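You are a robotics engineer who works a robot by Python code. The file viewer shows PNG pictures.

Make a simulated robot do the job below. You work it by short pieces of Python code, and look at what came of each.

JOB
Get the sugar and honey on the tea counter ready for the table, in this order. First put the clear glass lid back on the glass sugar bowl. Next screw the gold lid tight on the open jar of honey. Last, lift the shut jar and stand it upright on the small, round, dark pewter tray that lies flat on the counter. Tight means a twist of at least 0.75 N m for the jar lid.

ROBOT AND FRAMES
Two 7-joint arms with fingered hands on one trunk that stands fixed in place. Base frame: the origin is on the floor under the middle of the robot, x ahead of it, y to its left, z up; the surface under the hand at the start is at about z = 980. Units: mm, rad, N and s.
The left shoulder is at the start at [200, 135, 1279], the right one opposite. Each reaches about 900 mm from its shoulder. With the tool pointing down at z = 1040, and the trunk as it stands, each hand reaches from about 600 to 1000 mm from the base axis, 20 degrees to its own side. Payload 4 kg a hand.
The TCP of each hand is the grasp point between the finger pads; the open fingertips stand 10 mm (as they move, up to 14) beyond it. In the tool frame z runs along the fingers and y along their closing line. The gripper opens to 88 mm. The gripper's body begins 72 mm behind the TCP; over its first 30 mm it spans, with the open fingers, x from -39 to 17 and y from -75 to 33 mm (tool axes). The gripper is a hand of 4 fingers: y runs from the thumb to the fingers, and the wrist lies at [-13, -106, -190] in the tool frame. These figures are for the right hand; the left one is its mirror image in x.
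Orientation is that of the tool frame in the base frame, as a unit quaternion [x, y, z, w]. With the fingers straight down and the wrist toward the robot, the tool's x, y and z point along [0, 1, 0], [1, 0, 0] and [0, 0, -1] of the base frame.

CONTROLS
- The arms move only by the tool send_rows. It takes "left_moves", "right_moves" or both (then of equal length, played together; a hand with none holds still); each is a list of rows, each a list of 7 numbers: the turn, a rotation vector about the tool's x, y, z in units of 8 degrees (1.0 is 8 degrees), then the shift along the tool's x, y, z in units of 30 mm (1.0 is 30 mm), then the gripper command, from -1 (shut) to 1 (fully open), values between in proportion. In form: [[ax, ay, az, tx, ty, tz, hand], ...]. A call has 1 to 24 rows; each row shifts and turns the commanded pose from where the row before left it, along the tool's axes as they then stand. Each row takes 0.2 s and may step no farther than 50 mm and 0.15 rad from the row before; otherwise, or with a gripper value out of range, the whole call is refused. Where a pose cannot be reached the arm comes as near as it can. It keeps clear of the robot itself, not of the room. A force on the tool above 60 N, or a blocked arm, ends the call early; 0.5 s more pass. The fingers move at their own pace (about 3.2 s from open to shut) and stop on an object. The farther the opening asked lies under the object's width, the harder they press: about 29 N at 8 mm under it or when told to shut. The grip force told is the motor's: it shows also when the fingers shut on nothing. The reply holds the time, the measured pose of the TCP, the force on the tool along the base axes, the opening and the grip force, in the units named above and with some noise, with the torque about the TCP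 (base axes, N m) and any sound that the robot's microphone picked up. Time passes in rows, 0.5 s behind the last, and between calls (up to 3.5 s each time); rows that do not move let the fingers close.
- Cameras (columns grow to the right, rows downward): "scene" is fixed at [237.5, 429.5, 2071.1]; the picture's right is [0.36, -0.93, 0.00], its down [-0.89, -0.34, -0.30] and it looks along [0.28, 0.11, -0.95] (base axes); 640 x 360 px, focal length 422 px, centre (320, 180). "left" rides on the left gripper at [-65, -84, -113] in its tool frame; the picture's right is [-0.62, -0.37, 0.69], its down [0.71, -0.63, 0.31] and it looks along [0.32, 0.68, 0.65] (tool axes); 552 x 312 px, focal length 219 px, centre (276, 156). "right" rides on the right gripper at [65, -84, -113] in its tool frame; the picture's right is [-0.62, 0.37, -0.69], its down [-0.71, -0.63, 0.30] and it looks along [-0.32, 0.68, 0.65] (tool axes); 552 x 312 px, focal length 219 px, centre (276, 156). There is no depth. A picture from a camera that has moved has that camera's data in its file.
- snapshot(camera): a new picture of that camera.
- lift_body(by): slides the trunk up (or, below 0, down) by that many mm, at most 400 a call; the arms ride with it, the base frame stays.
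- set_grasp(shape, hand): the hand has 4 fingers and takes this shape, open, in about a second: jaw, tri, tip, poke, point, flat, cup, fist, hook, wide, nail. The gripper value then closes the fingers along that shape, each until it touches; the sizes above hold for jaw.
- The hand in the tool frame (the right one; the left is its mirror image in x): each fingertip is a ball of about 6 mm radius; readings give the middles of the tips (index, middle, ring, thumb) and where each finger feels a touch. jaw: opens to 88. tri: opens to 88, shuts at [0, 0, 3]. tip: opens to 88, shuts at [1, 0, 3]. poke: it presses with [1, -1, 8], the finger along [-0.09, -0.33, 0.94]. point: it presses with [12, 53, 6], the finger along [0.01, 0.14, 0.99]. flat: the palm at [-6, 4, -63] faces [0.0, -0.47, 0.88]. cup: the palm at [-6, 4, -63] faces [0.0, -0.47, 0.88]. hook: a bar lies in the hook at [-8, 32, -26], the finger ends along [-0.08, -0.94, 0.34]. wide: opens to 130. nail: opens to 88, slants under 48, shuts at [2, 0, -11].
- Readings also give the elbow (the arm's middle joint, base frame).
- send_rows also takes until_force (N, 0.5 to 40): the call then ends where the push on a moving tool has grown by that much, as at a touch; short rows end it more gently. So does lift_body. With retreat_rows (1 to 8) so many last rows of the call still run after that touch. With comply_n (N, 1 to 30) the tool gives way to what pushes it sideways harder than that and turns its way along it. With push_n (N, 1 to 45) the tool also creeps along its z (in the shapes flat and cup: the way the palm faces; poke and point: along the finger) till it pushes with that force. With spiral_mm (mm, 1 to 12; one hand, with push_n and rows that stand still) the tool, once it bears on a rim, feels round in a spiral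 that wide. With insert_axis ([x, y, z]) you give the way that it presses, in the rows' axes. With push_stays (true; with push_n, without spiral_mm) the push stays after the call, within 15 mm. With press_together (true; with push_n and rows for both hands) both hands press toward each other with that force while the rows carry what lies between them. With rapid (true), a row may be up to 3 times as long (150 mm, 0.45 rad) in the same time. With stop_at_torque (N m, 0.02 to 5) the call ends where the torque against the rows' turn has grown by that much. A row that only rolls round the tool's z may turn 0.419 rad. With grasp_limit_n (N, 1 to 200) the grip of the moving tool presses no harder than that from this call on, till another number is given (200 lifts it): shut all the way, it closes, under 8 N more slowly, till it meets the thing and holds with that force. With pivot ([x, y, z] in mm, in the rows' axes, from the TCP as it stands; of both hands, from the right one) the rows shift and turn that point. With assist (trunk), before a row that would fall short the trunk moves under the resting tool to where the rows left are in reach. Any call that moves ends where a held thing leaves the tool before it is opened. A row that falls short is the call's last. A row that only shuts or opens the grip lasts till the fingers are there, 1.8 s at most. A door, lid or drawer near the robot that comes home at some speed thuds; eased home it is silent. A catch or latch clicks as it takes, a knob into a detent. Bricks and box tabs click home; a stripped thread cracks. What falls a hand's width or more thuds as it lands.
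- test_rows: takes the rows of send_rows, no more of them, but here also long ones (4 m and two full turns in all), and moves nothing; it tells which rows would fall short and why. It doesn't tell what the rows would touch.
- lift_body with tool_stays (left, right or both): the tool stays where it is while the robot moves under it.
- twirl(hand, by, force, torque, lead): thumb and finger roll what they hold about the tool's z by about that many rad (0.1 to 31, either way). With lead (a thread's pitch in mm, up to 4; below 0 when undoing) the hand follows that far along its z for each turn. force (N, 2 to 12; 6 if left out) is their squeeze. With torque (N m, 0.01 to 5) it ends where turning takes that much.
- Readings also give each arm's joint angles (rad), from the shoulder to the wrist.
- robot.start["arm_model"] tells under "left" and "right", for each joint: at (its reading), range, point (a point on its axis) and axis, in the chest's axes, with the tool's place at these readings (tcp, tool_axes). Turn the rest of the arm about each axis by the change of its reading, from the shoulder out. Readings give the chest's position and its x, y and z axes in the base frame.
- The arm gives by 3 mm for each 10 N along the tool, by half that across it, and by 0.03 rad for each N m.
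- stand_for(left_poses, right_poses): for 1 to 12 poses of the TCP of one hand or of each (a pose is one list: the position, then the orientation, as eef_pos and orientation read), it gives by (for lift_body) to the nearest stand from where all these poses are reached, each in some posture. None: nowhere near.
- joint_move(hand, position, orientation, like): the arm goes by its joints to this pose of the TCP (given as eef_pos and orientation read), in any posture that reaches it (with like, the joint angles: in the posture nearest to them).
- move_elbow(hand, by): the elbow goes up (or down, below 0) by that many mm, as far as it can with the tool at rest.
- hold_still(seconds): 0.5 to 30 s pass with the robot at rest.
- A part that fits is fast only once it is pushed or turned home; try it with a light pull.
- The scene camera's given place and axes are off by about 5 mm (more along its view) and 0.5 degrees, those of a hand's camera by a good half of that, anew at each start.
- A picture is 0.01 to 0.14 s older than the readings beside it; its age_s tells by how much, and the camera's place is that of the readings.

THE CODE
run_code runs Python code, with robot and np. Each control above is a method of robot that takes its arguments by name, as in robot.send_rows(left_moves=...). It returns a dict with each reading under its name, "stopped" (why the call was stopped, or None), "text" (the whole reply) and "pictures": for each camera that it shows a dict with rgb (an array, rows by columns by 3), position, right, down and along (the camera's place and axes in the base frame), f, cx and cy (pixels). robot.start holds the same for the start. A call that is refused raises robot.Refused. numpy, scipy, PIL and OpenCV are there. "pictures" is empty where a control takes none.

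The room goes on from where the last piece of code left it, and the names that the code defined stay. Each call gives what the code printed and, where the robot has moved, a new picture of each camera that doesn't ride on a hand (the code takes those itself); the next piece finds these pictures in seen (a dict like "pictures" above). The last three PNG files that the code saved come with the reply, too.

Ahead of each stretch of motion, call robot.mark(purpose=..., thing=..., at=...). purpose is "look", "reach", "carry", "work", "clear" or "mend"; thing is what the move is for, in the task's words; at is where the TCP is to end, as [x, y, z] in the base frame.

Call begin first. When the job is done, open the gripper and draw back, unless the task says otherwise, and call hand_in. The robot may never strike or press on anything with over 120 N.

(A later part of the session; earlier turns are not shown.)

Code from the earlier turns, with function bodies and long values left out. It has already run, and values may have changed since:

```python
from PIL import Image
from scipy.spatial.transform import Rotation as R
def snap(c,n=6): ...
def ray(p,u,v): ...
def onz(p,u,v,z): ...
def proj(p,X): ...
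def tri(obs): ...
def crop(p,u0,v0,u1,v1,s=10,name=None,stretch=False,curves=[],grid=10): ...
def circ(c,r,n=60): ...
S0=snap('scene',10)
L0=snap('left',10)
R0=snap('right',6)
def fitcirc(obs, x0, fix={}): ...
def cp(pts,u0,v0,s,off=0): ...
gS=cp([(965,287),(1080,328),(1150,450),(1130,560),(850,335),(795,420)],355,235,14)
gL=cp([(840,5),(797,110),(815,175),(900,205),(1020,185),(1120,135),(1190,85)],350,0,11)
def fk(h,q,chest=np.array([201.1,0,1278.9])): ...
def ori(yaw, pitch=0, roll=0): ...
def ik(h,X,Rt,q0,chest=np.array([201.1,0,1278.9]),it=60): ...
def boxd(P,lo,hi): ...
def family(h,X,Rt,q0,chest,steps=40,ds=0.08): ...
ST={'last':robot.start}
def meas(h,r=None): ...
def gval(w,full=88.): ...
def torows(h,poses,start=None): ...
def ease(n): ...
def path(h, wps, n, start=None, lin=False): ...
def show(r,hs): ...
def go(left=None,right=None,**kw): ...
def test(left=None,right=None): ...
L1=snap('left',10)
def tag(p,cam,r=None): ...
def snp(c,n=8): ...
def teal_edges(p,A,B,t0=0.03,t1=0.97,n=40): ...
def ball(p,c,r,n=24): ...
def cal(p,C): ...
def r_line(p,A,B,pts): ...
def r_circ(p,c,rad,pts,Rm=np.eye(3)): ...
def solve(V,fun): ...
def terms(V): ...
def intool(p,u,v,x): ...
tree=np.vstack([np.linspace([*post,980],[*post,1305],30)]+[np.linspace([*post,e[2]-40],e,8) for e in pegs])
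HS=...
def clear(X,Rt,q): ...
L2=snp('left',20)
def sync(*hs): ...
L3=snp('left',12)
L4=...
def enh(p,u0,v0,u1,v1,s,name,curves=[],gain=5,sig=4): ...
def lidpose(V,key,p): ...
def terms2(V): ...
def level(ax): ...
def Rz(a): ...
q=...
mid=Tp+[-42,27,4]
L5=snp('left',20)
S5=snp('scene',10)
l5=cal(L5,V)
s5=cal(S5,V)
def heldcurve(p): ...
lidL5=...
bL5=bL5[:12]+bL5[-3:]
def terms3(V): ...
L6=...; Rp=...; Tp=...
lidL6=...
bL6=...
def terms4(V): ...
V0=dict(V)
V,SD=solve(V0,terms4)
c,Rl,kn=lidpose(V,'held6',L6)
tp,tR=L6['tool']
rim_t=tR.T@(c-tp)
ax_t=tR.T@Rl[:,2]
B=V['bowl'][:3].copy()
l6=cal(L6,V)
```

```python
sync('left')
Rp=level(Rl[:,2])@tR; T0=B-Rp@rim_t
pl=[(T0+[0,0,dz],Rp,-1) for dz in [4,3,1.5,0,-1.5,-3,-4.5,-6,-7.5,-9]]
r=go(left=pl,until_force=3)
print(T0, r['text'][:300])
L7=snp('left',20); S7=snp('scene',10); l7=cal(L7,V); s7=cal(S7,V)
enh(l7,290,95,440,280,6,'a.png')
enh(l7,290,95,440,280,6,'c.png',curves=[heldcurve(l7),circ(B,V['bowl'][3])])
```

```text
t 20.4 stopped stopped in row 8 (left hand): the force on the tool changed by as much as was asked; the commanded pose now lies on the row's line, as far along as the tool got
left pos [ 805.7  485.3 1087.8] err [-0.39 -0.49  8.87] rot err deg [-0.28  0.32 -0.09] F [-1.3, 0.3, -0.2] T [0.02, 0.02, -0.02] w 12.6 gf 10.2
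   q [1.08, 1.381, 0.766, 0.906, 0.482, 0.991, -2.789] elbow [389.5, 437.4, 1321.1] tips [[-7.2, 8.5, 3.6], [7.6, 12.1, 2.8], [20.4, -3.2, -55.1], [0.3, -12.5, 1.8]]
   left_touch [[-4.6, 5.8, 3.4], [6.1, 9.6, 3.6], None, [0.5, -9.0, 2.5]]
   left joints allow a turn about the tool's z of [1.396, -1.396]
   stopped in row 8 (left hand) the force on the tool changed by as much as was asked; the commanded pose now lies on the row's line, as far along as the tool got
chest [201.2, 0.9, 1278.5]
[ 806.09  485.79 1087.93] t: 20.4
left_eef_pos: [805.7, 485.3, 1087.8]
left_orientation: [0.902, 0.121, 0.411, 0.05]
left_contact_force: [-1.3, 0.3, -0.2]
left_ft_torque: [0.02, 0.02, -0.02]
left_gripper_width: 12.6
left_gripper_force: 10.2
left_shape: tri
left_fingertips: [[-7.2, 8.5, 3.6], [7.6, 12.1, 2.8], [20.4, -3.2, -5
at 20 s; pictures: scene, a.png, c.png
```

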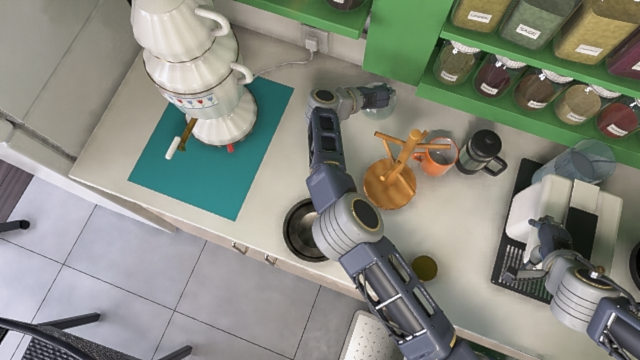

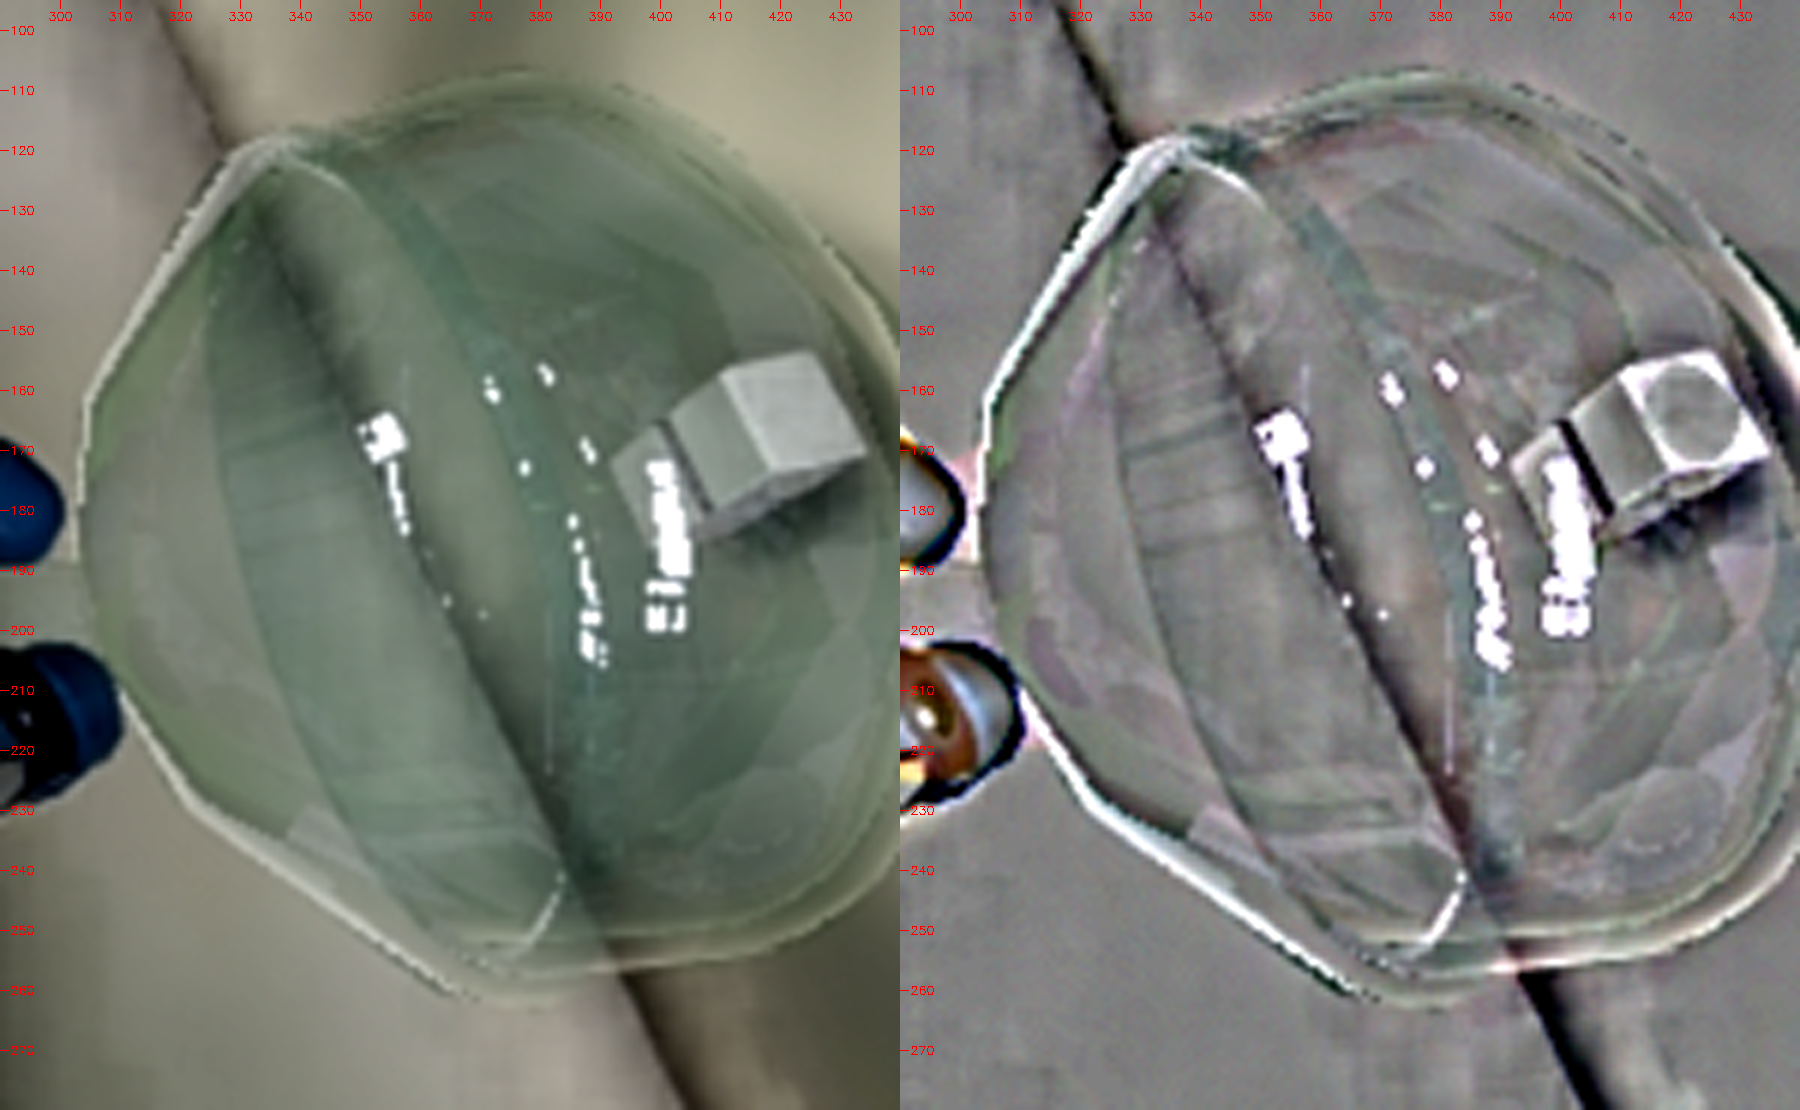

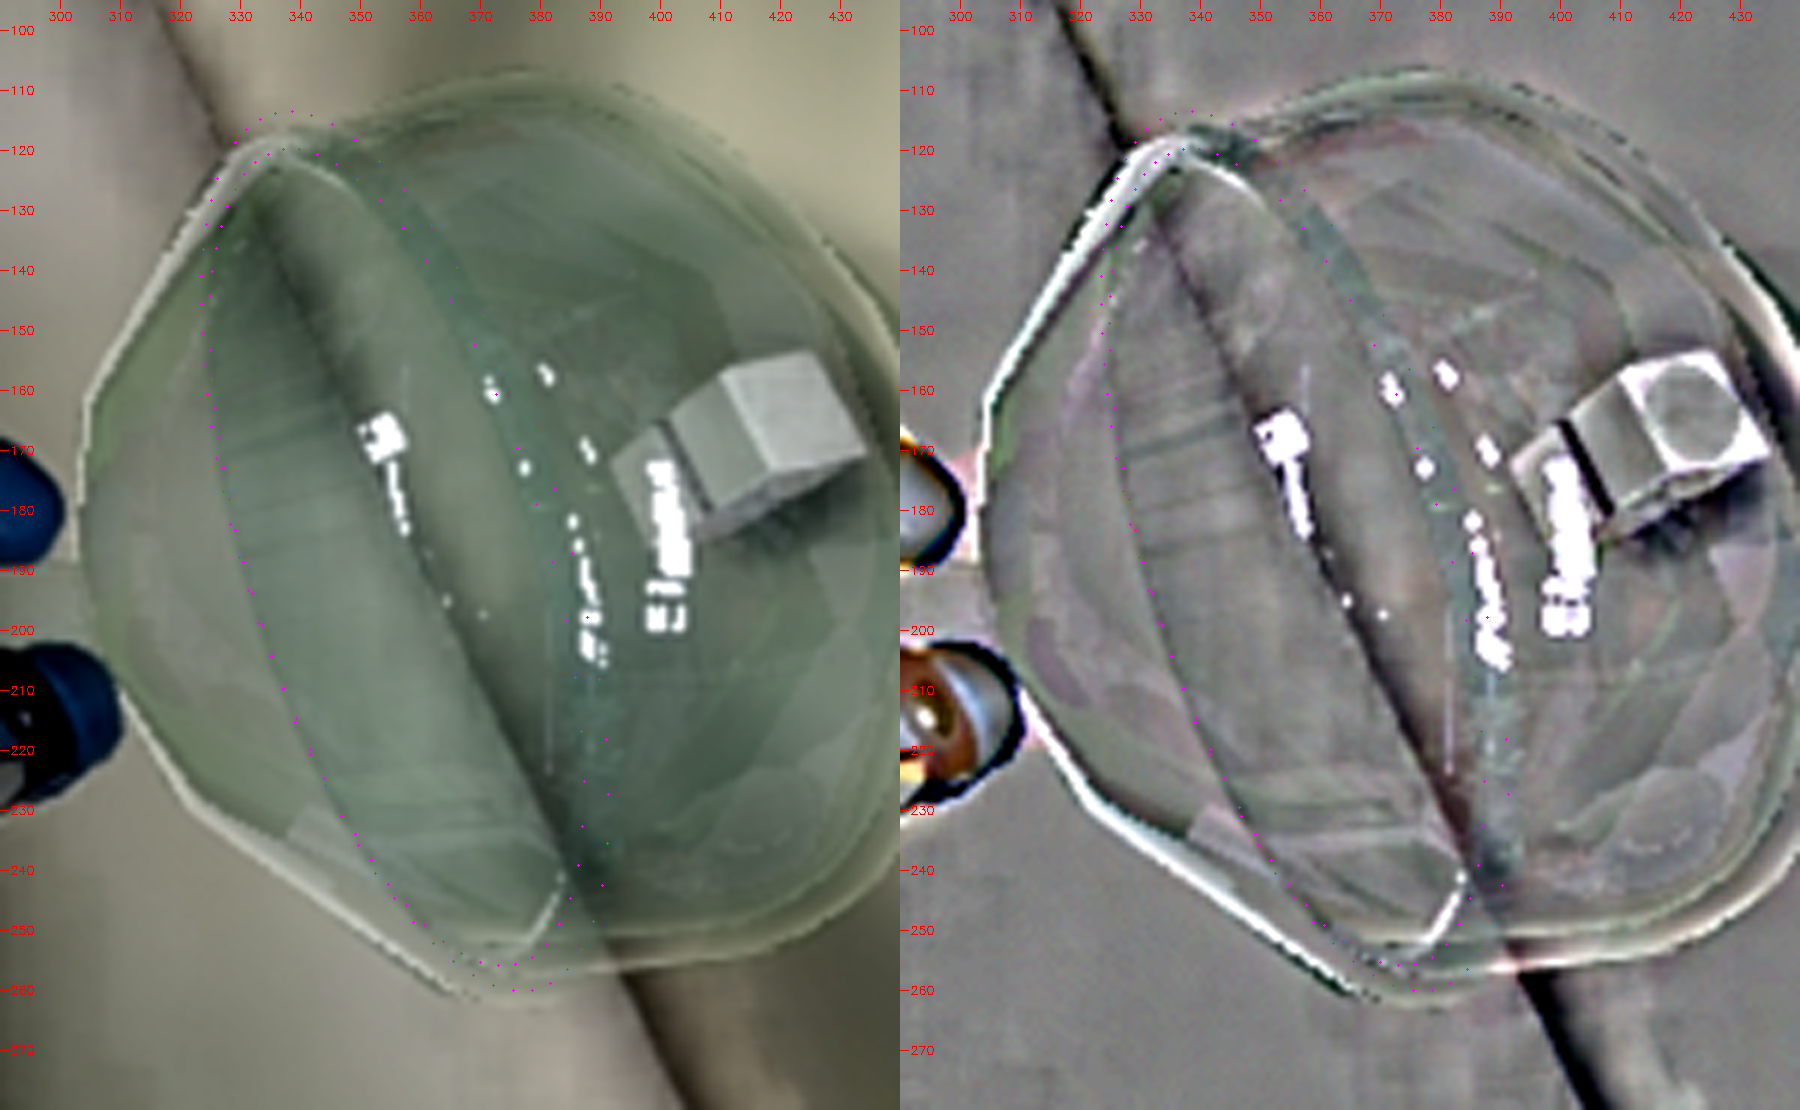

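```python
lidL7=cp([(280,130),(400,205),(440,260),(480,330),(525,420),(560,500),(590,590),(610,690),(620,790),(620,870),(605,945),(560,995),(510,1006)],290,95,6)
bL7=cp([(215,260),(208,350),(220,450),(245,560),(285,700),(340,820),(400,905),(450,950),(490,963),(355,195),(402,260),(447,340),(492,435),(527,520),(557,620),(572,720),(577,820),(563,900),(533,945)],290,95,6)
def terms5(V):
    o=terms4(V); l7=cal(L7,V); j=V['lid']
    c,Rl,kn=lidpose(V,'held7',L7)
    o+=[r_circ(l7,c,j[3],lidL7,Rl)/.8,(V['held7'][:3]-V['held'][:3])/.8]
    j=V['bowl']; o+=[r_circ(l7,j[:3]+V['d7'],j[3],bL7)/.9,V['d7']/1.0]
    return o
V0=dict(V); V0['held7']=[*V['held'][:3],0,0]; V0['d7']=[0,0,0]
V7,SD=solve(V0,terms5)
for kk in ['lid','bowl','held7','d7']: print(kk,V7[kk],SD[kk])
c,Rl,kn=lidpose(V7,'held7',L7); print(c-V7['bowl'][:3]-V7['d7'],kn,Rl[:,2])
a=crop(l7,320,105,370,145,18,stretch=True); b=crop(l7,350,230,400,270,18,stretch=True)
Image.fromarray(np.hstack([a,b])).save('a.png')
```

```text
lid [341.64 886.05 979.23  51.59] [0.98 1.04 0.89 0.44]
bowl [ 811.46  484.9  1041.34   48.12] [1.48 0.72 0.82 0.53]
held7 [ 6.66 -0.15  2.02 -1.8  -0.24] [0.9  0.9  1.51 0.72 0.9 ]
d7 [ 2.06 -0.25  0.1 ] [1.16 0.44 0.52]
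[-1.9   0.99  0.54] [ 811.41  487.19 1091.3 ] [-0.    0.03  1.  ]
at 20 s; pictures: a.png
```

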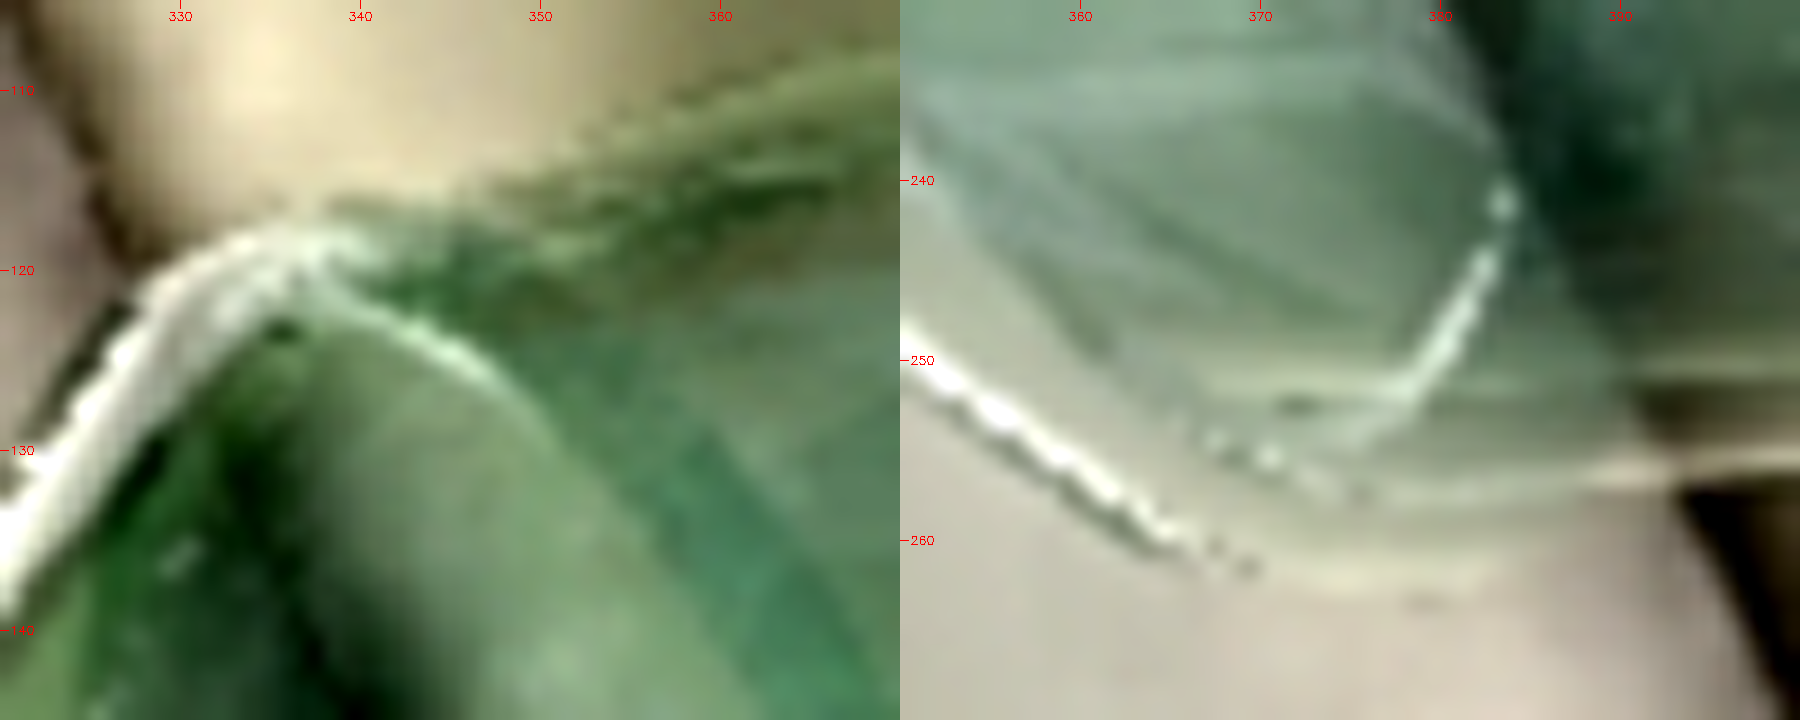

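```python
sync('left'); p0,Rp=meas('left')
robot.mark(purpose='work',thing='clear glass lid',at=[float(x) for x in p0-[0,0,4]])
pl=[(p0+[0.4,-0.8,-dz],Rp,-1) for dz in np.arange(1,13,1.0)]
r=go(left=pl,until_force=12)
L8=snp('left',20); S8=snp('scene',10); l8=cal(L8,V); s8=cal(S8,V)
enh(l8,290,95,440,280,6,'a.png')
a=crop(l7,260,100,420,280,5); b=crop(l8,260,100,420,280,5); Image.fromarray(np.hstack([a,b])).save('b.png')
```

```text
t 22.8 stopped stopped in row 9 (left hand): the force on the tool changed by as much as was asked; the commanded pose now lies on the row's line, as far along as the tool got
left pos [ 806.6  484.7 1083.9] err [0.5 0.2 8.1] rot err deg [-0.21 -0.53  0.06] F [0.1, 0.5, 2.4] T [-0.04, -0.01, -0.01] w 12.5 gf 9.8
   q [1.084, 1.386, 0.775, 0.909, 0.485, 0.988, -2.796] elbow [388.4, 438.4, 1318.9] tips [[-6.9, 7.8, 2.9], [7.6, 12.1, 2.8], [20.4, -3.2, -55.1], [0.5, -12.8, 1.6]]
   left_touch [[-4.0, 6.4, 3.6], [5.6, 9.8, 4.9], None, [2.8, -9.5, 2.0]]
   left joints allow a turn about the tool's z of [1.396, -1.396]
   stopped in row 9 (left hand) the force on the tool changed by as much as was asked; the commanded pose now lies on the row's line, as far along as the tool got
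chest [201.1, 0.9, 1278.4]
at 23 s; pictures: scene, a.png, b.png
```

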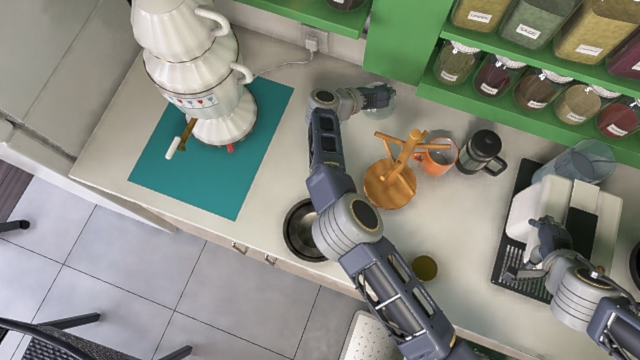

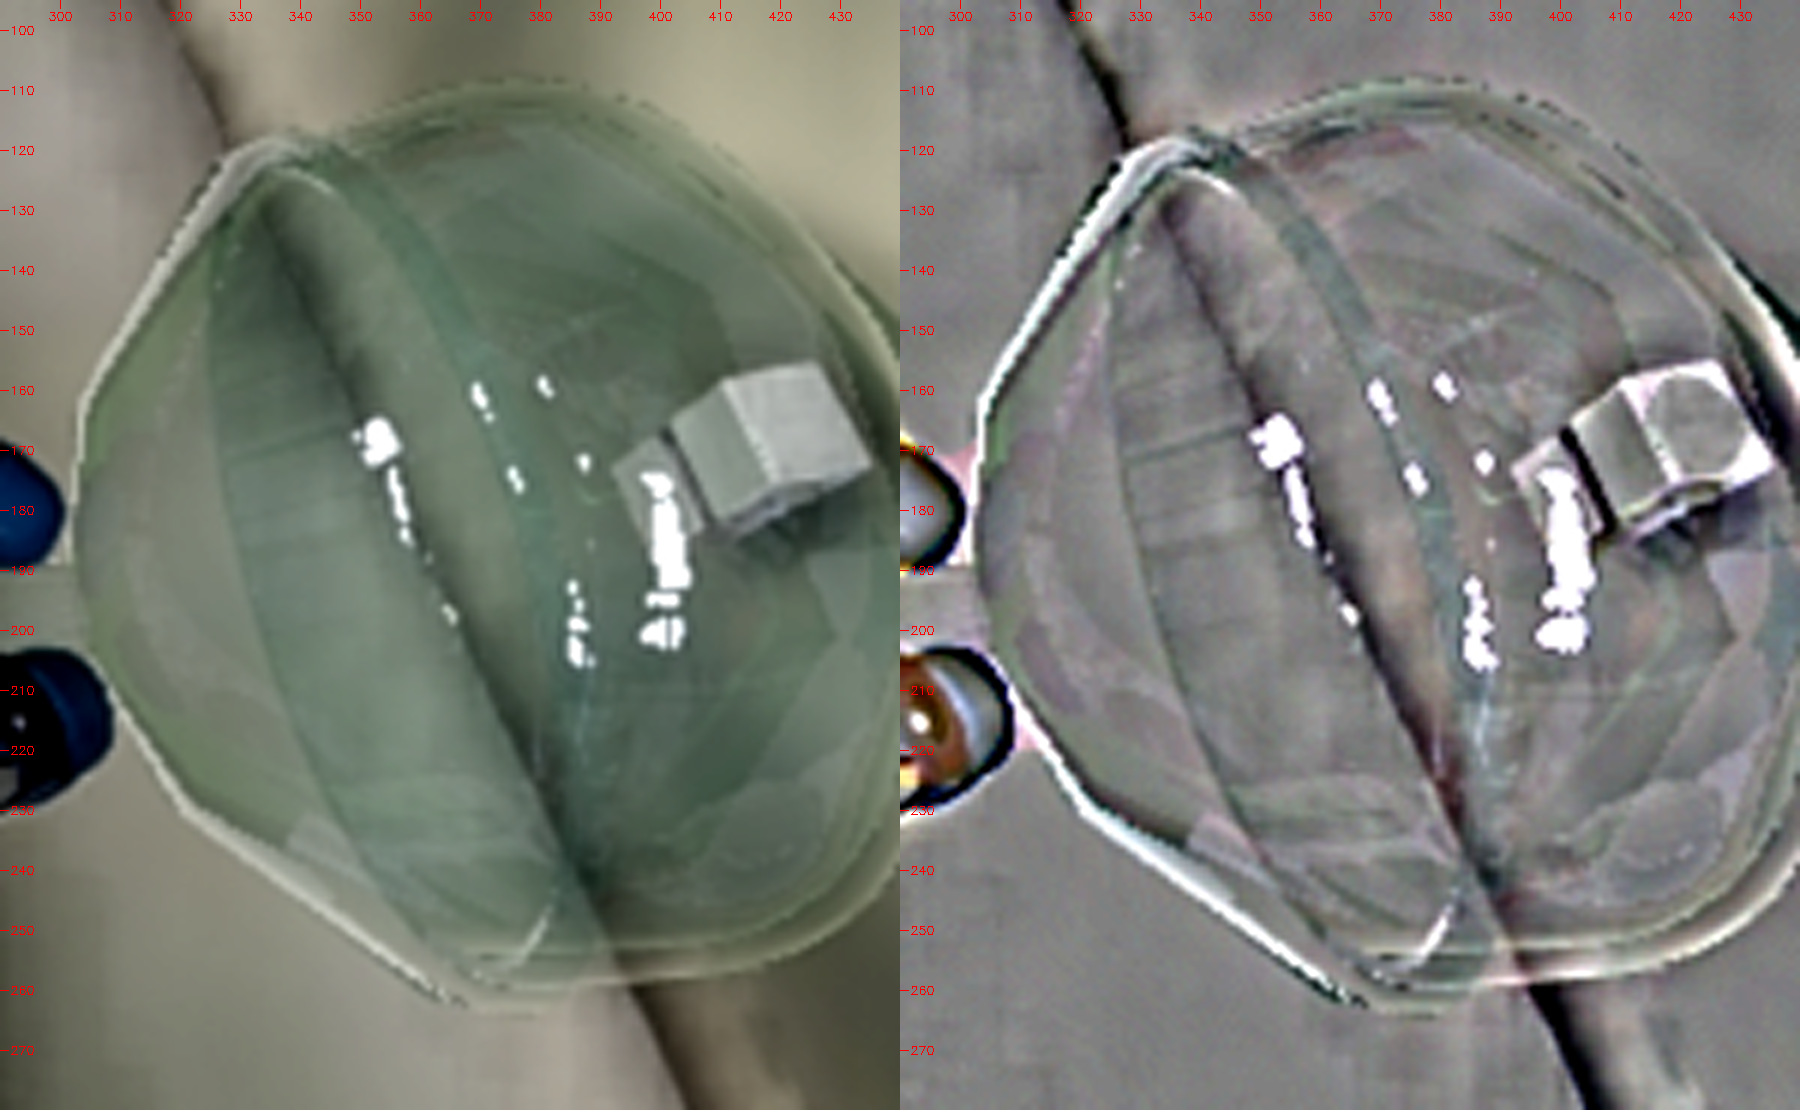

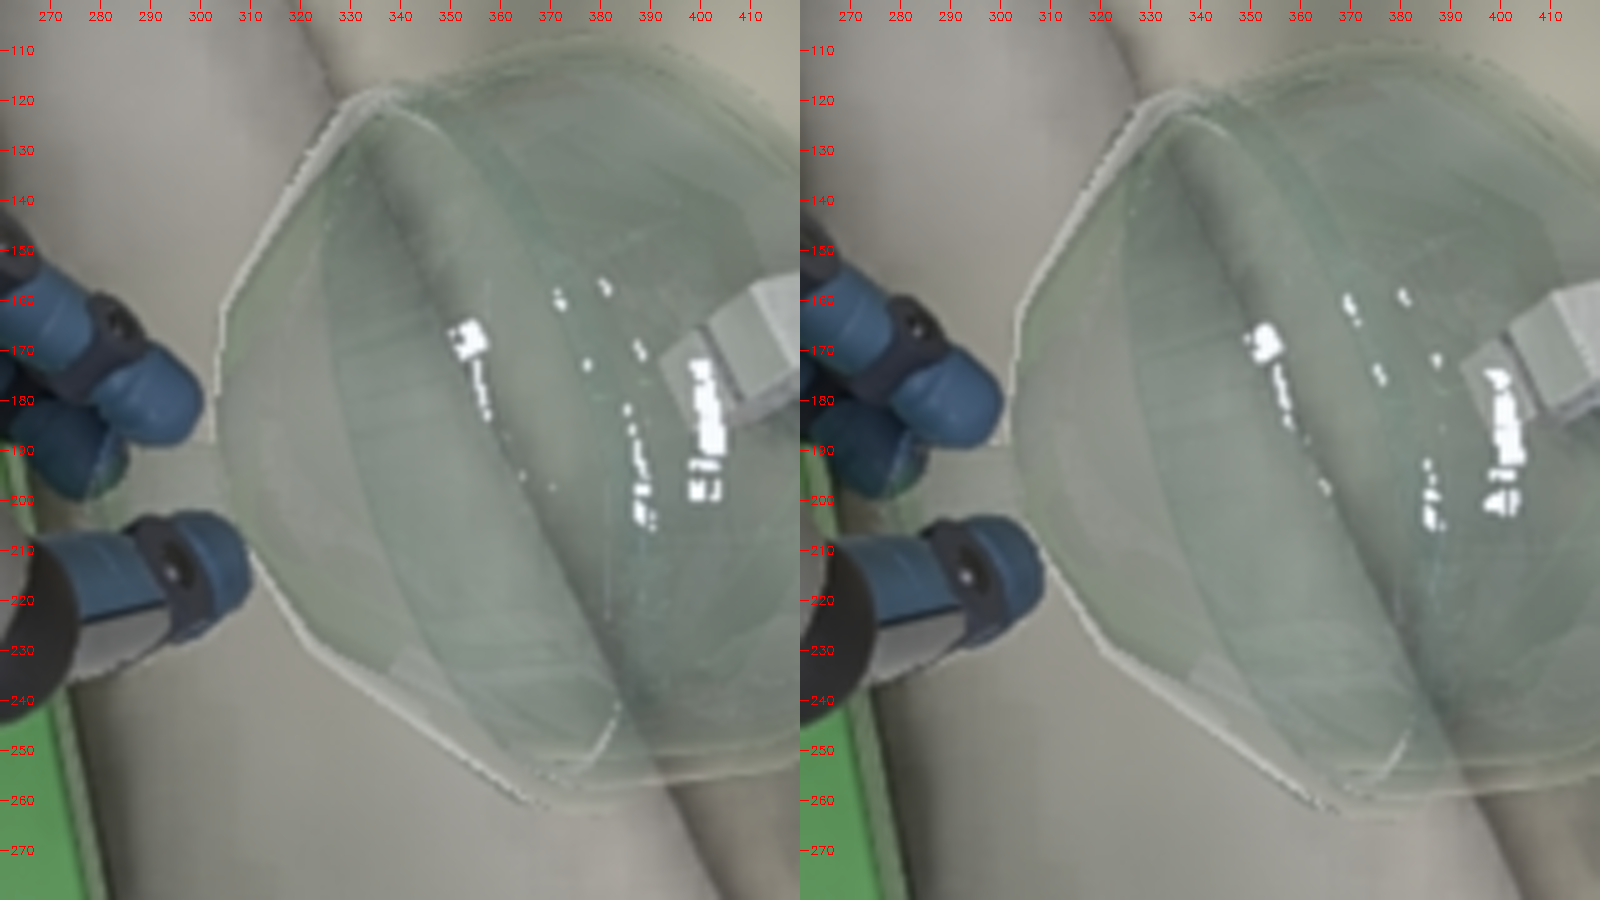

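```python
for nm,p in [('L1',L1),('L2',L2),('L3',L3),('L4',L4),('L5',L5),('L6',L6),('L7',L7),('L8',L8)]:
    tp,tR=p['tool']; print(nm,p['position'],tR.T@(p['position']-tp),tR.T@p['along'])
for i in range(4):
    r=robot.snapshot(camera='left'); print(r.get('t'),r.get('left_eef_pos'),r.get('left_contact_force'),r['pictures']['left']['position'])
print(r['text'])
```

```text
L1 [ 215.5  737.  1076.1] [ -64.61  -83.89 -114.91] [0.32 0.68 0.65]
L2 [ 232.3  776.4 1059.8] [ -64.36  -81.14 -114.92] [0.32 0.68 0.66]
L3 [ 231.4  773.5 1057.1] [ -64.05  -83.62 -114.85] [0.32 0.68 0.65]
L4 [ 496.3  635.  1139.8] [ -64.4   -82.33 -114.29] [0.33 0.68 0.65]
L5 [ 623.7  571.5 1111. ] [ -64.29  -81.66 -112.99] [0.32 0.68 0.65]
L6 [ 666.8  546.6 1099.2] [ -64.19  -81.48 -113.15] [0.32 0.68 0.65]
L7 [ 666.5  547.7 1098.4] [ -64.15  -82.92 -111.31] [0.32 0.69 0.65]
L8 [ 665.4  547.  1095.5] [ -63.46  -82.77 -114.35] [0.32 0.68 0.65]
None None None [ 665.4  547.  1095.5]
None None None [ 665.4  547.  1095.5]
None None None [ 665.4  547.  1095.5]
None None None [ 665.4  547.  1095.5]
taken
at 23 s; pictures: none, as the robot has not moved
```

```python
s0=cal(S0,V);l0=cal(L0,V);r0=cal(R0,V)
gd=fitcirc([(s0,gS),(l0,gL)],[430,226,992,34]);print('gold',gd)
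J=V['jar'].copy(); print(J)
crop(l0,350,0,480,100,11,'a.png',curves=[circ(J[:3],J[3]),circ([*J[:2],981],35),circ([*J[:2],1050],36),circ(gd[0][:3],gd[0][3]),circ([*gd[0][:2],980],gd[0][3])])
a=crop(l0,285,90,375,180,10); b=crop(s0,271,185,361,275,10); Image.fromarray(np.hstack([a,b])).save('b.png')
crop(r0,0,160,100,260,9,'c.png',curves=[circ(gd[0][:3],gd[0][3]),circ([*gd[0][:2],980],gd[0][3])])
```

```text
gold (array([428.65, 231.39, 997.35,  31.53]), np.float64(0.2024514275243346))
[ 395.43  349.88 1071.31   30.69]
at 23 s; pictures: a.png, b.png, c.png
```

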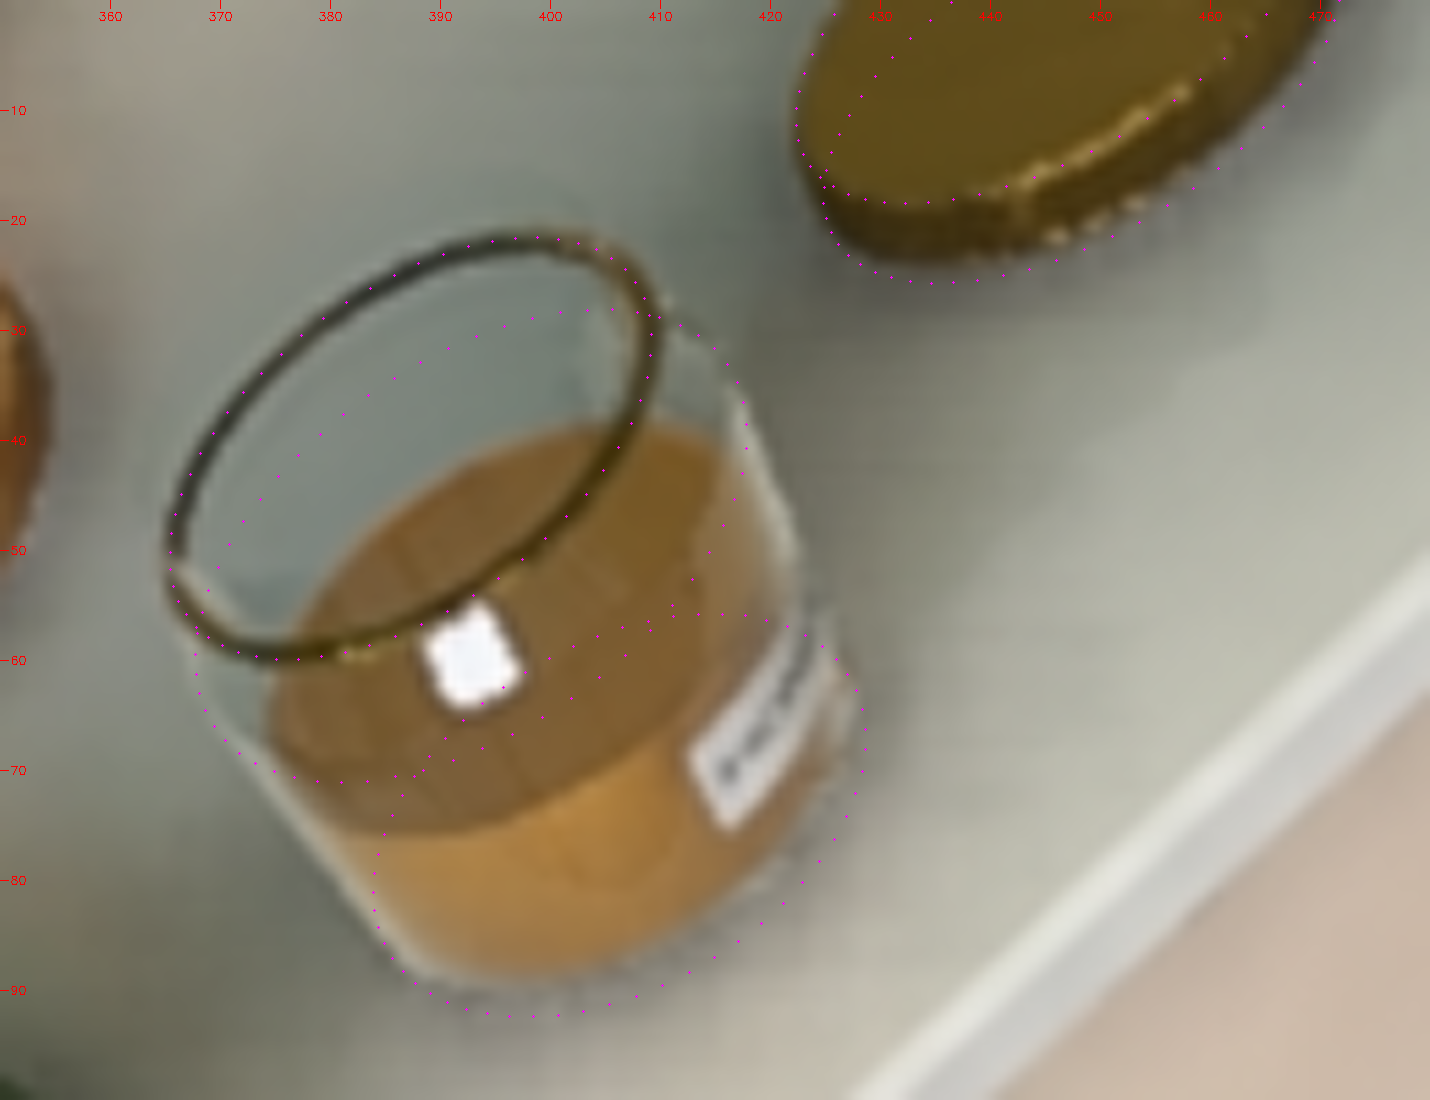

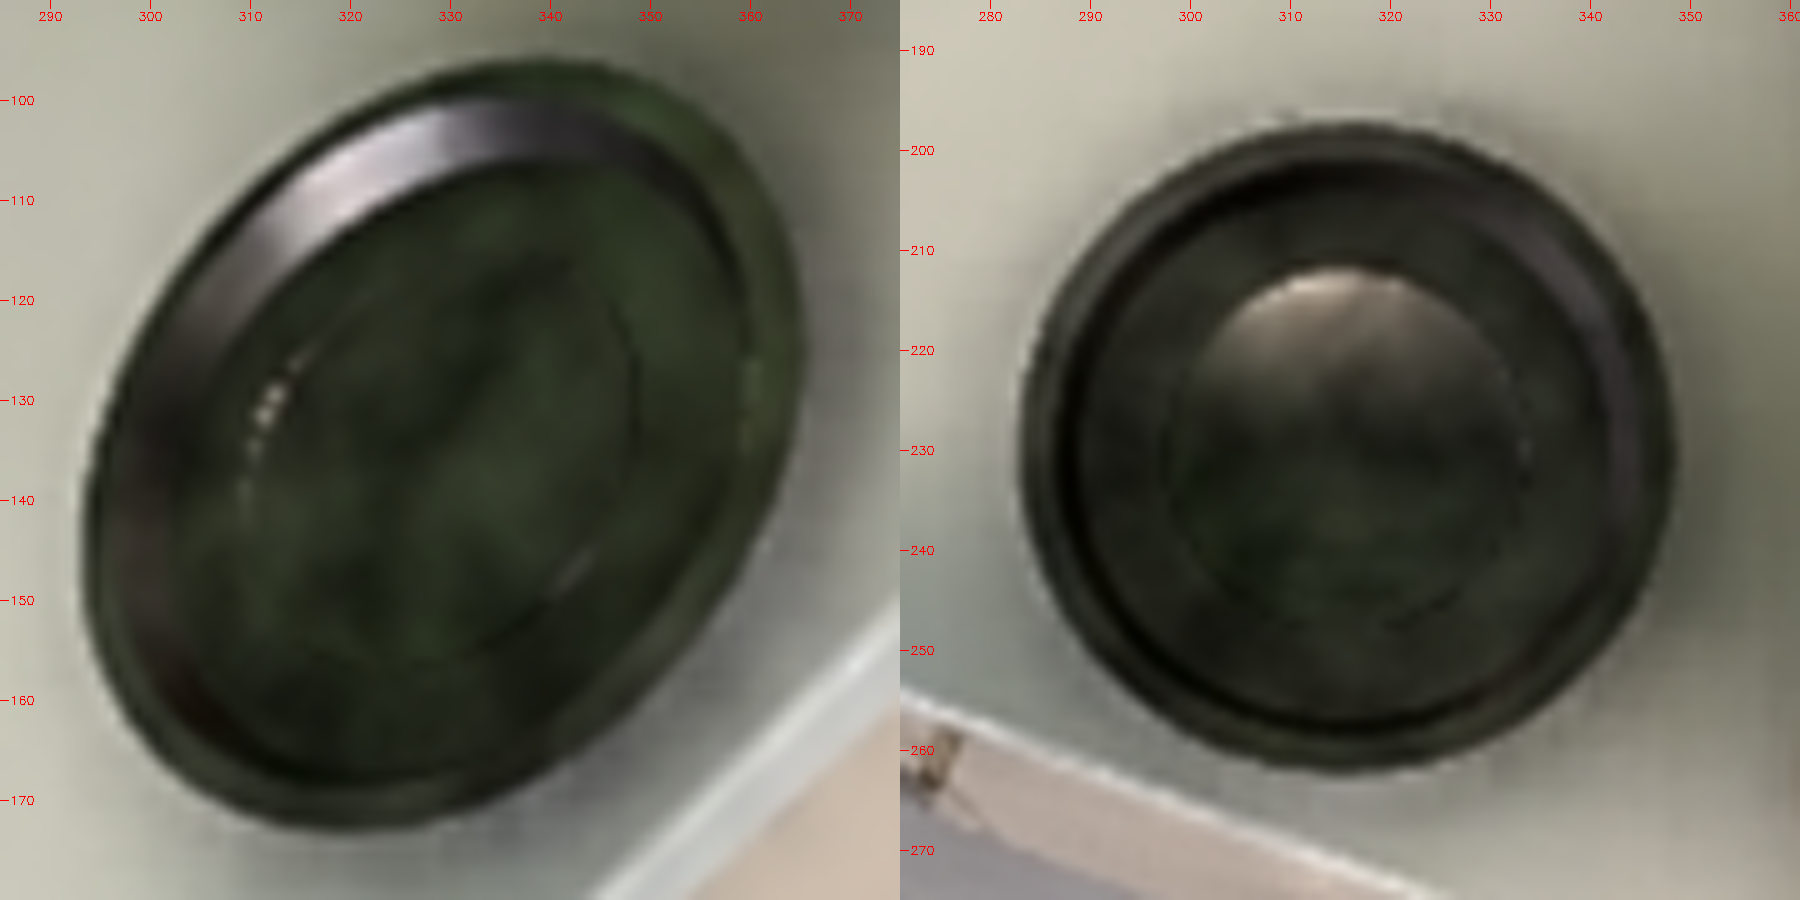

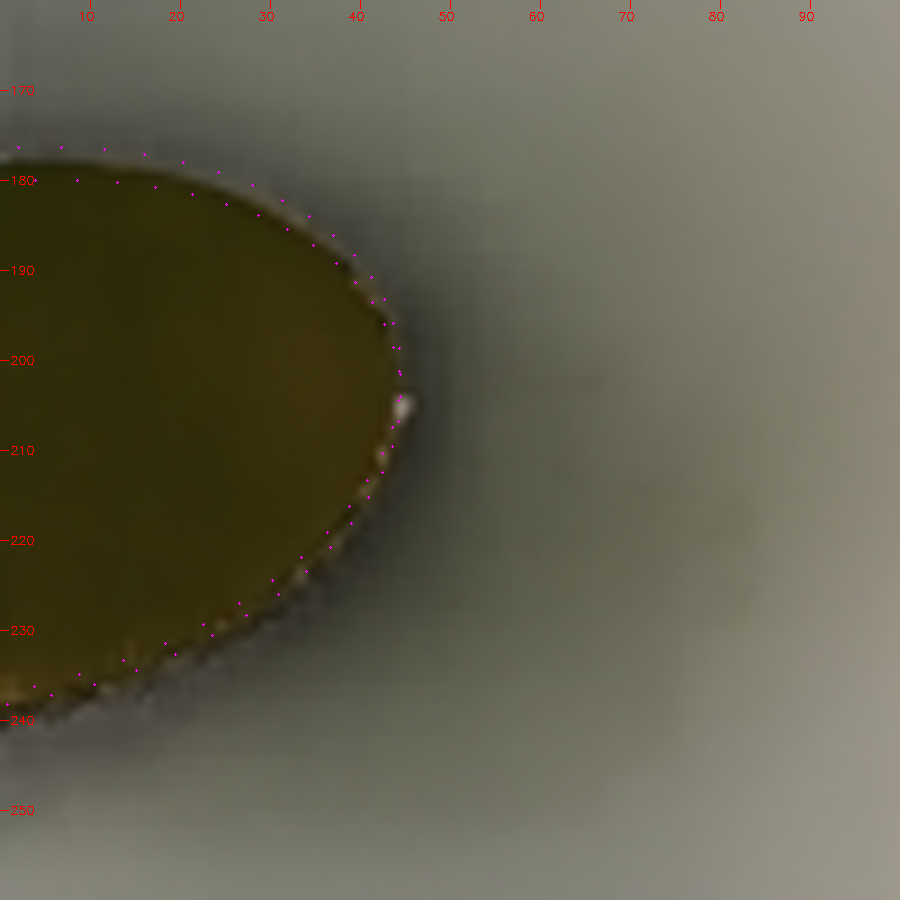

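```python
tL=cp([(540,57),(680,90),(770,190),(805,350),(765,540),(650,710),(500,805),(340,833),(190,780),(100,660),(82,520),(130,350),(240,200),(390,92)],285,90,10)
tS=cp([(1345,121),(1520,170),(1640,300),(1677,450),(1630,615),(1510,730),(1345,772),(1180,725),(1060,605),(1018,450),(1060,290),(1180,170)],271,185,10,900)
tray=fitcirc([(s0,tS),(l0,tL)],[426,517,992,83]);print('tray',tray)
HL=HS.copy(); HR=HS*[-1,1,1,1]
def body(h,q):
    p,Rm,pts,_=fk(h,q); H=HL if h=='left' else HR
    return np.vstack([np.c_[p+H[:,:3]@Rm.T,H[:,3]],np.c_[np.linspace(pts[3],pts[5],10),np.linspace(60,45,10)],np.c_[np.linspace(pts[1],pts[3],10),np.full(10,60)]])
def gap(A,B_): 
    D=np.linalg.norm(A[:,None,:3]-B_[None,:,:3],axis=2)-A[:,None,3]-B_[None,:,3]; return int(D.min()),tuple(int(i) for i in np.unravel_index(D.argmin(),D.shape))
TREE=np.c_[tree,np.full(len(tree),8)]
def side(az,tilt):
    z=np.array([np.cos(np.radians(az))*np.cos(np.radians(tilt)),np.sin(np.radians(az))*np.cos(np.radians(tilt)),-np.sin(np.radians(tilt))])
    y=np.array([-np.sin(np.radians(az)),np.cos(np.radians(az)),0]); return np.c_[np.cross(y,z),y,z]
sync('left','right')
Rh=side(-70,15); H=np.array([*J[:2],1027.])
p0,Rp=meas('left')
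wl=[(p0+[-45,20,35],Rp,gval(40)),([600,585,1140],ori(-72,8,25),gval(70)),([430,500,1110],ori(-40,20,-35),1),(H-Rh[:,2]*70+[0,0,10],Rh,1)]
q=np.array(ST['last']['left_joint angles'])
for i,(p_,R_,g_) in enumerate(path('left',wl+[(H,Rh,1)],24,lin=True)):
    q,e=ik('left',p_,R_,q,it=200); b=body('left',q)
    if i%2: print('L',p_.round(),q,round(e,3),fk('left',q)[2][[3,5]].round().tolist(),'tree',gap(b,TREE),'low',int((b[:,2]-b[:,3]).min()))
bl=b
Gd=np.array([428.6,231,990.5])
wr=[([465,175,1240],ori(35),1),([432,228,1130],ori(100),1),(Gd+[0,0,50],ori(130),1),(Gd,ori(130),1),(Gd+[-5,20,85],ori(135),1),([*J[:2],1090],ori(145),1),([*J[:2],1072],ori(145),1)]
q=np.array(ST['last']['right_joint angles'])
for i,(p_,R_,g_) in enumerate(path('right',wr,24,lin=True)):
    q,e=ik('right',p_,R_,q,it=200); b=body('right',q)
    if i%2: print('R',p_.round(),q,round(e,3),fk('right',q)[2][[3,5]].round().tolist(),'tree',gap(b,TREE),'left',gap(b,bl))
for yw in range(145,-150,-10):
    q,e=ik('right',p_,ori(yw),q,it=200); b=body('right',q)
    if yw%20==5: print('T',yw,q,round(e,3),fk('right',q)[2][[3,5]].round().tolist(),'tree',gap(b,TREE),'left',gap(b[15:],bl))
```

```text
tray (array([424.88, 519.07, 995.46,  84.66]), np.float64(0.3331043874751831))
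L [ 751.  510. 1122.] [ 1.21  1.27  0.77  1.06  0.48  1.02 -2.79] 0.0 [[347.0, 456.0, 1360.0], [599.0, 614.0, 1238.0]] tree (58, (11, 69)) low 1108
L [ 685.  550. 1134.] [ 1.28  1.19  0.68  1.05  0.44  1.16 -2.65] 0.0 [[322.0, 458.0, 1387.0], [550.0, 653.0, 1271.0]] tree (70, (1, 69)) low 1120
L [ 618.  582. 1140.] [ 1.32  1.14  0.59  1.03  0.38  1.3  -2.54] 0.0 [[303.0, 459.0, 1403.0], [505.0, 684.0, 1296.0]] tree (111, (1, 69)) low 1126
L [ 562.  579. 1138.] [ 1.35  1.11  0.52  1.04  0.37  1.43 -2.37] 0.0 [[290.0, 460.0, 1411.0], [473.0, 699.0, 1298.0]] tree (125, (12, 37)) low 1123
L [ 507.  557. 1131.] [ 1.39  1.09  0.46  1.12  0.38  1.54 -2.2 ] 0.0 [[276.0, 461.0, 1416.0], [441.0, 701.0, 1280.0]] tree (116, (1, 61)) low 1114
L [ 460.  526. 1120.] [ 1.42  1.09  0.39  1.22  0.39  1.61 -2.04] 0.0 [[264.0, 463.0, 1417.0], [411.0, 695.0, 1249.0]] tree (113, (1, 61)) low 1103
L [ 429.  499. 1110.] [ 1.43  1.11  0.33  1.29  0.42  1.68 -1.87] 0.0 [[260.0, 468.0, 1408.0], [390.0, 687.0, 1212.0]] tree (119, (5, 61)) low 1092
L [ 408.  480. 1099.] [ 1.5   1.11  0.29  1.43  0.54  1.62 -1.75] 0.0 [[234.0, 471.0, 1408.0], [338.0, 671.0, 1177.0]] tree (132, (1, 61)) low 1082
L [ 390.  463. 1087.] [ 1.57  1.11  0.24  1.56  0.66  1.54 -1.65] 0.0 [[210.0, 474.0, 1406.0], [287.0, 646.0, 1145.0]] tree (150, (1, 61)) low 1072
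L [ 377.  443. 1073.] [ 1.63  1.12  0.19  1.71  0.78  1.45 -1.58] 0.0 [[188.0, 474.0, 1405.0], [242.0, 608.0, 1117.0]] tree (168, (1, 61)) low 1050
L [ 372.  413. 1055.] [ 1.68  1.13  0.15  1.89  0.92  1.32 -1.54] 0.0 [[169.0, 474.0, 1402.0], [209.0, 553.0, 1092.0]] tree (185, (3, 77)) low 1026
L [ 395.  350. 1027.] [ 1.66  1.19  0.19  2.06  1.    1.16 -1.71] 0.0 [[176.0, 481.0, 1381.0], [232.0, 489.0, 1064.0]] tree (155, (2, 77)) low 998
R [ 481.  140. 1245.] [-0.57  0.03  0.35  2.34 -1.06  0.44  1.54] 0.0 [[233.0, -100.0, 1638.0], [383.0, 99.0, 1435.0]] tree (169, (1, 45)) left (112, (17, 32))
R [ 467.  170. 1241.] [-0.56  0.06  0.36  2.33 -1.03  0.28  1.31] 0.0 [[239.0, -96.0, 1637.0], [384.0, 104.0, 1431.0]] tree (156, (5, 45)) left (91, (17, 32))
R [ 457.  190. 1231.] [-0.44  0.1   0.47  2.33 -0.8   0.12  0.84] 0.0 [[254.0, -92.0, 1635.0], [394.0, 103.0, 1421.0]] tree (152, (5, 45)) left (78, (17, 32))
R [ 447.  206. 1209.] [-0.12  0.23  0.82  2.32 -0.7   0.04  0.45] 0.0 [[303.0, -97.0, 1624.0], [410.0, 106.0, 1398.0]] tree (139, (6, 77)) left (72, (17, 32))
R [ 439.  219. 1177.] [-0.01  0.43  0.95  2.29 -0.84  0.03  0.27] 0.0 [[371.0, -104.0, 1597.0], [431.0, 113.0, 1367.0]] tree (124, (6, 77)) left (74, (17, 31))
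R [ 433.  227. 1142.] [ 0.07  0.7   1.08  2.24 -1.    0.13  0.07] 0.0 [[447.0, -120.0, 1543.0], [454.0, 122.0, 1332.0]] tree (114, (9, 77)) left (91, (17, 31))
R [ 430.  230. 1104.] [ 0.12  1.02  1.2   2.15 -1.07  0.36 -0.24] 0.0 [[516.0, -140.0, 1457.0], [479.0, 135.0, 1293.0]] tree (110, (8, 77)) left (106, (6, 3))
R [ 429.  231. 1054.] [ 0.11  1.29  1.24  2.05 -1.07  0.57 -0.6 ] 0.0 [[551.0, -139.0, 1369.0], [502.0, 153.0, 1244.0]] tree (111, (18, 77)) left (79, (6, 13))
R [429. 231. 991.] [ 0.07  1.41  1.14  1.98 -1.14  0.55 -0.7 ] 0.0 [[560.0, -126.0, 1322.0], [507.0, 158.0, 1181.0]] tree (107, (19, 77)) left (67, (5, 13))
R [ 425.  245. 1065.] [ 0.07  1.34  1.31  1.97 -1.    0.72 -0.76] 0.0 [[555.0, -125.0, 1352.0], [508.0, 178.0, 1255.0]] tree (102, (18, 77)) left (72, (6, 13))
R [ 408.  307. 1086.] [-0.11  1.37  1.37  1.78 -0.94  0.83 -0.83] 0.0 [[549.0, -62.0, 1345.0], [497.0, 248.0, 1276.0]] tree (86, (19, 77)) left (48, (7, 13))
R [ 395.  350. 1072.] [-0.25  1.43  1.37  1.62 -0.93  0.9  -0.92] 0.0 [[538.0, -13.0, 1323.0], [489.0, 299.0, 1262.0]] tree (71, (19, 61)) left (25, (3, 14))
T 145 [-0.25  1.43  1.37  1.62 -0.93  0.9  -0.92] 0.0 [[538.0, -13.0, 1323.0], [489.0, 299.0, 1262.0]] tree (71, (19, 61)) left (82, (0, 3))
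T 125 [-0.22  1.28  1.24  1.78 -1.04  0.59 -0.47] 0.0 [[532.0, -25.0, 1372.0], [467.0, 270.0, 1262.0]] tree (87, (19, 77)) left (85, (0, 3))
T 105 [-0.37  0.97  0.9   1.92 -1.2   0.19  0.17] 0.0 [[479.0, 4.0, 1464.0], [435.0, 251.0, 1262.0]] tree (105, (19, 77)) left (88, (0, 3))
T 85 [-0.98  0.69  0.14  2.01 -0.83 -0.22  0.44] 0.0 [[340.0, 81.0, 1534.0], [399.0, 243.0, 1262.0]] tree (116, (18, 77)) left (82, (12, 33))
T 65 [-1.35  0.68 -0.22  2.05 -0.35 -0.24  0.46] 0.0 [[264.0, 112.0, 1536.0], [362.0, 249.0, 1262.0]] tree (112, (8, 77)) left (34, (12, 33))
T 45 [-1.66  0.75 -0.51  2.03  0.02 -0.13  0.57] 0.0 [[194.0, 134.0, 1522.0], [329.0, 266.0, 1262.0]] tree (109, (12, 77)) left (-8, (12, 33))
T 25 [-1.91  0.88 -0.77  1.96  0.28  0.1   0.75] 0.0 [[126.0, 151.0, 1488.0], [305.0, 294.0, 1262.0]] tree (111, (12, 77)) left (-51, (12, 34))
T 5 [-2.05  1.05 -0.97  1.84  0.43  0.42  1.01] 0.0 [[79.0, 165.0, 1440.0], [291.0, 328.0, 1262.0]] tree (113, (5, 77)) left (-82, (11, 34))
T -15 [-2.07  1.19 -1.09  1.68  0.49  0.75  1.28] 0.0 [[66.0, 179.0, 1398.0], [290.0, 365.0, 1262.0]] tree (116, (5, 77)) left (-105, (11, 35))
T -35 [-2.02  1.28 -1.15  1.51  0.53  1.07  1.55] 0.0 [[79.0, 194.0, 1369.0], [301.0, 400.0, 1262.0]] tree (118, (1, 77)) left (-101, (10, 35))
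T -55 [-1.93  1.33 -1.17  1.34  0.58  1.36  1.82] 0.0 [[108.0, 208.0, 1350.0], [324.0, 429.0, 1262.0]] tree (119, (17, 61)) left (-103, (9, 35))
T -75 [-1.82  1.37 -1.18  1.19  0.65  1.61  2.1 ] 0.0 [[145.0, 218.0, 1337.0], [356.0, 449.0, 1262.0]] tree (82, (17, 61)) left (-96, (8, 35))
T -95 [-1.72  1.39 -1.16  1.07  0.77  1.79  2.4 ] 0.0 [[182.0, 223.0, 1330.0], [392.0, 457.0, 1262.0]] tree (48, (17, 61)) left (-101, (7, 34))
T -115 [-1.63  1.39 -1.14  1.02  0.91  1.9   2.7 ] 0.0 [[212.0, 223.0, 1329.0], [429.0, 451.0, 1262.0]] tree (24, (17, 61)) left (-85, (6, 33))
T -135 [-1.58  1.38 -1.12  1.04  1.07  1.94  2.99] 0.0 [[231.0, 221.0, 1334.0], [461.0, 434.0, 1262.0]] tree (31, (17, 61)) left (-71, (24, 32))
at 23 s; pictures: none, as the robot has not moved
```

```python
crop(s0,480,120,640,320,7,'a.png')
crop(r0,130,100,440,312,5,'b.png',grid=20)
```

```text
at 23 s; pictures: a.png, b.png
```

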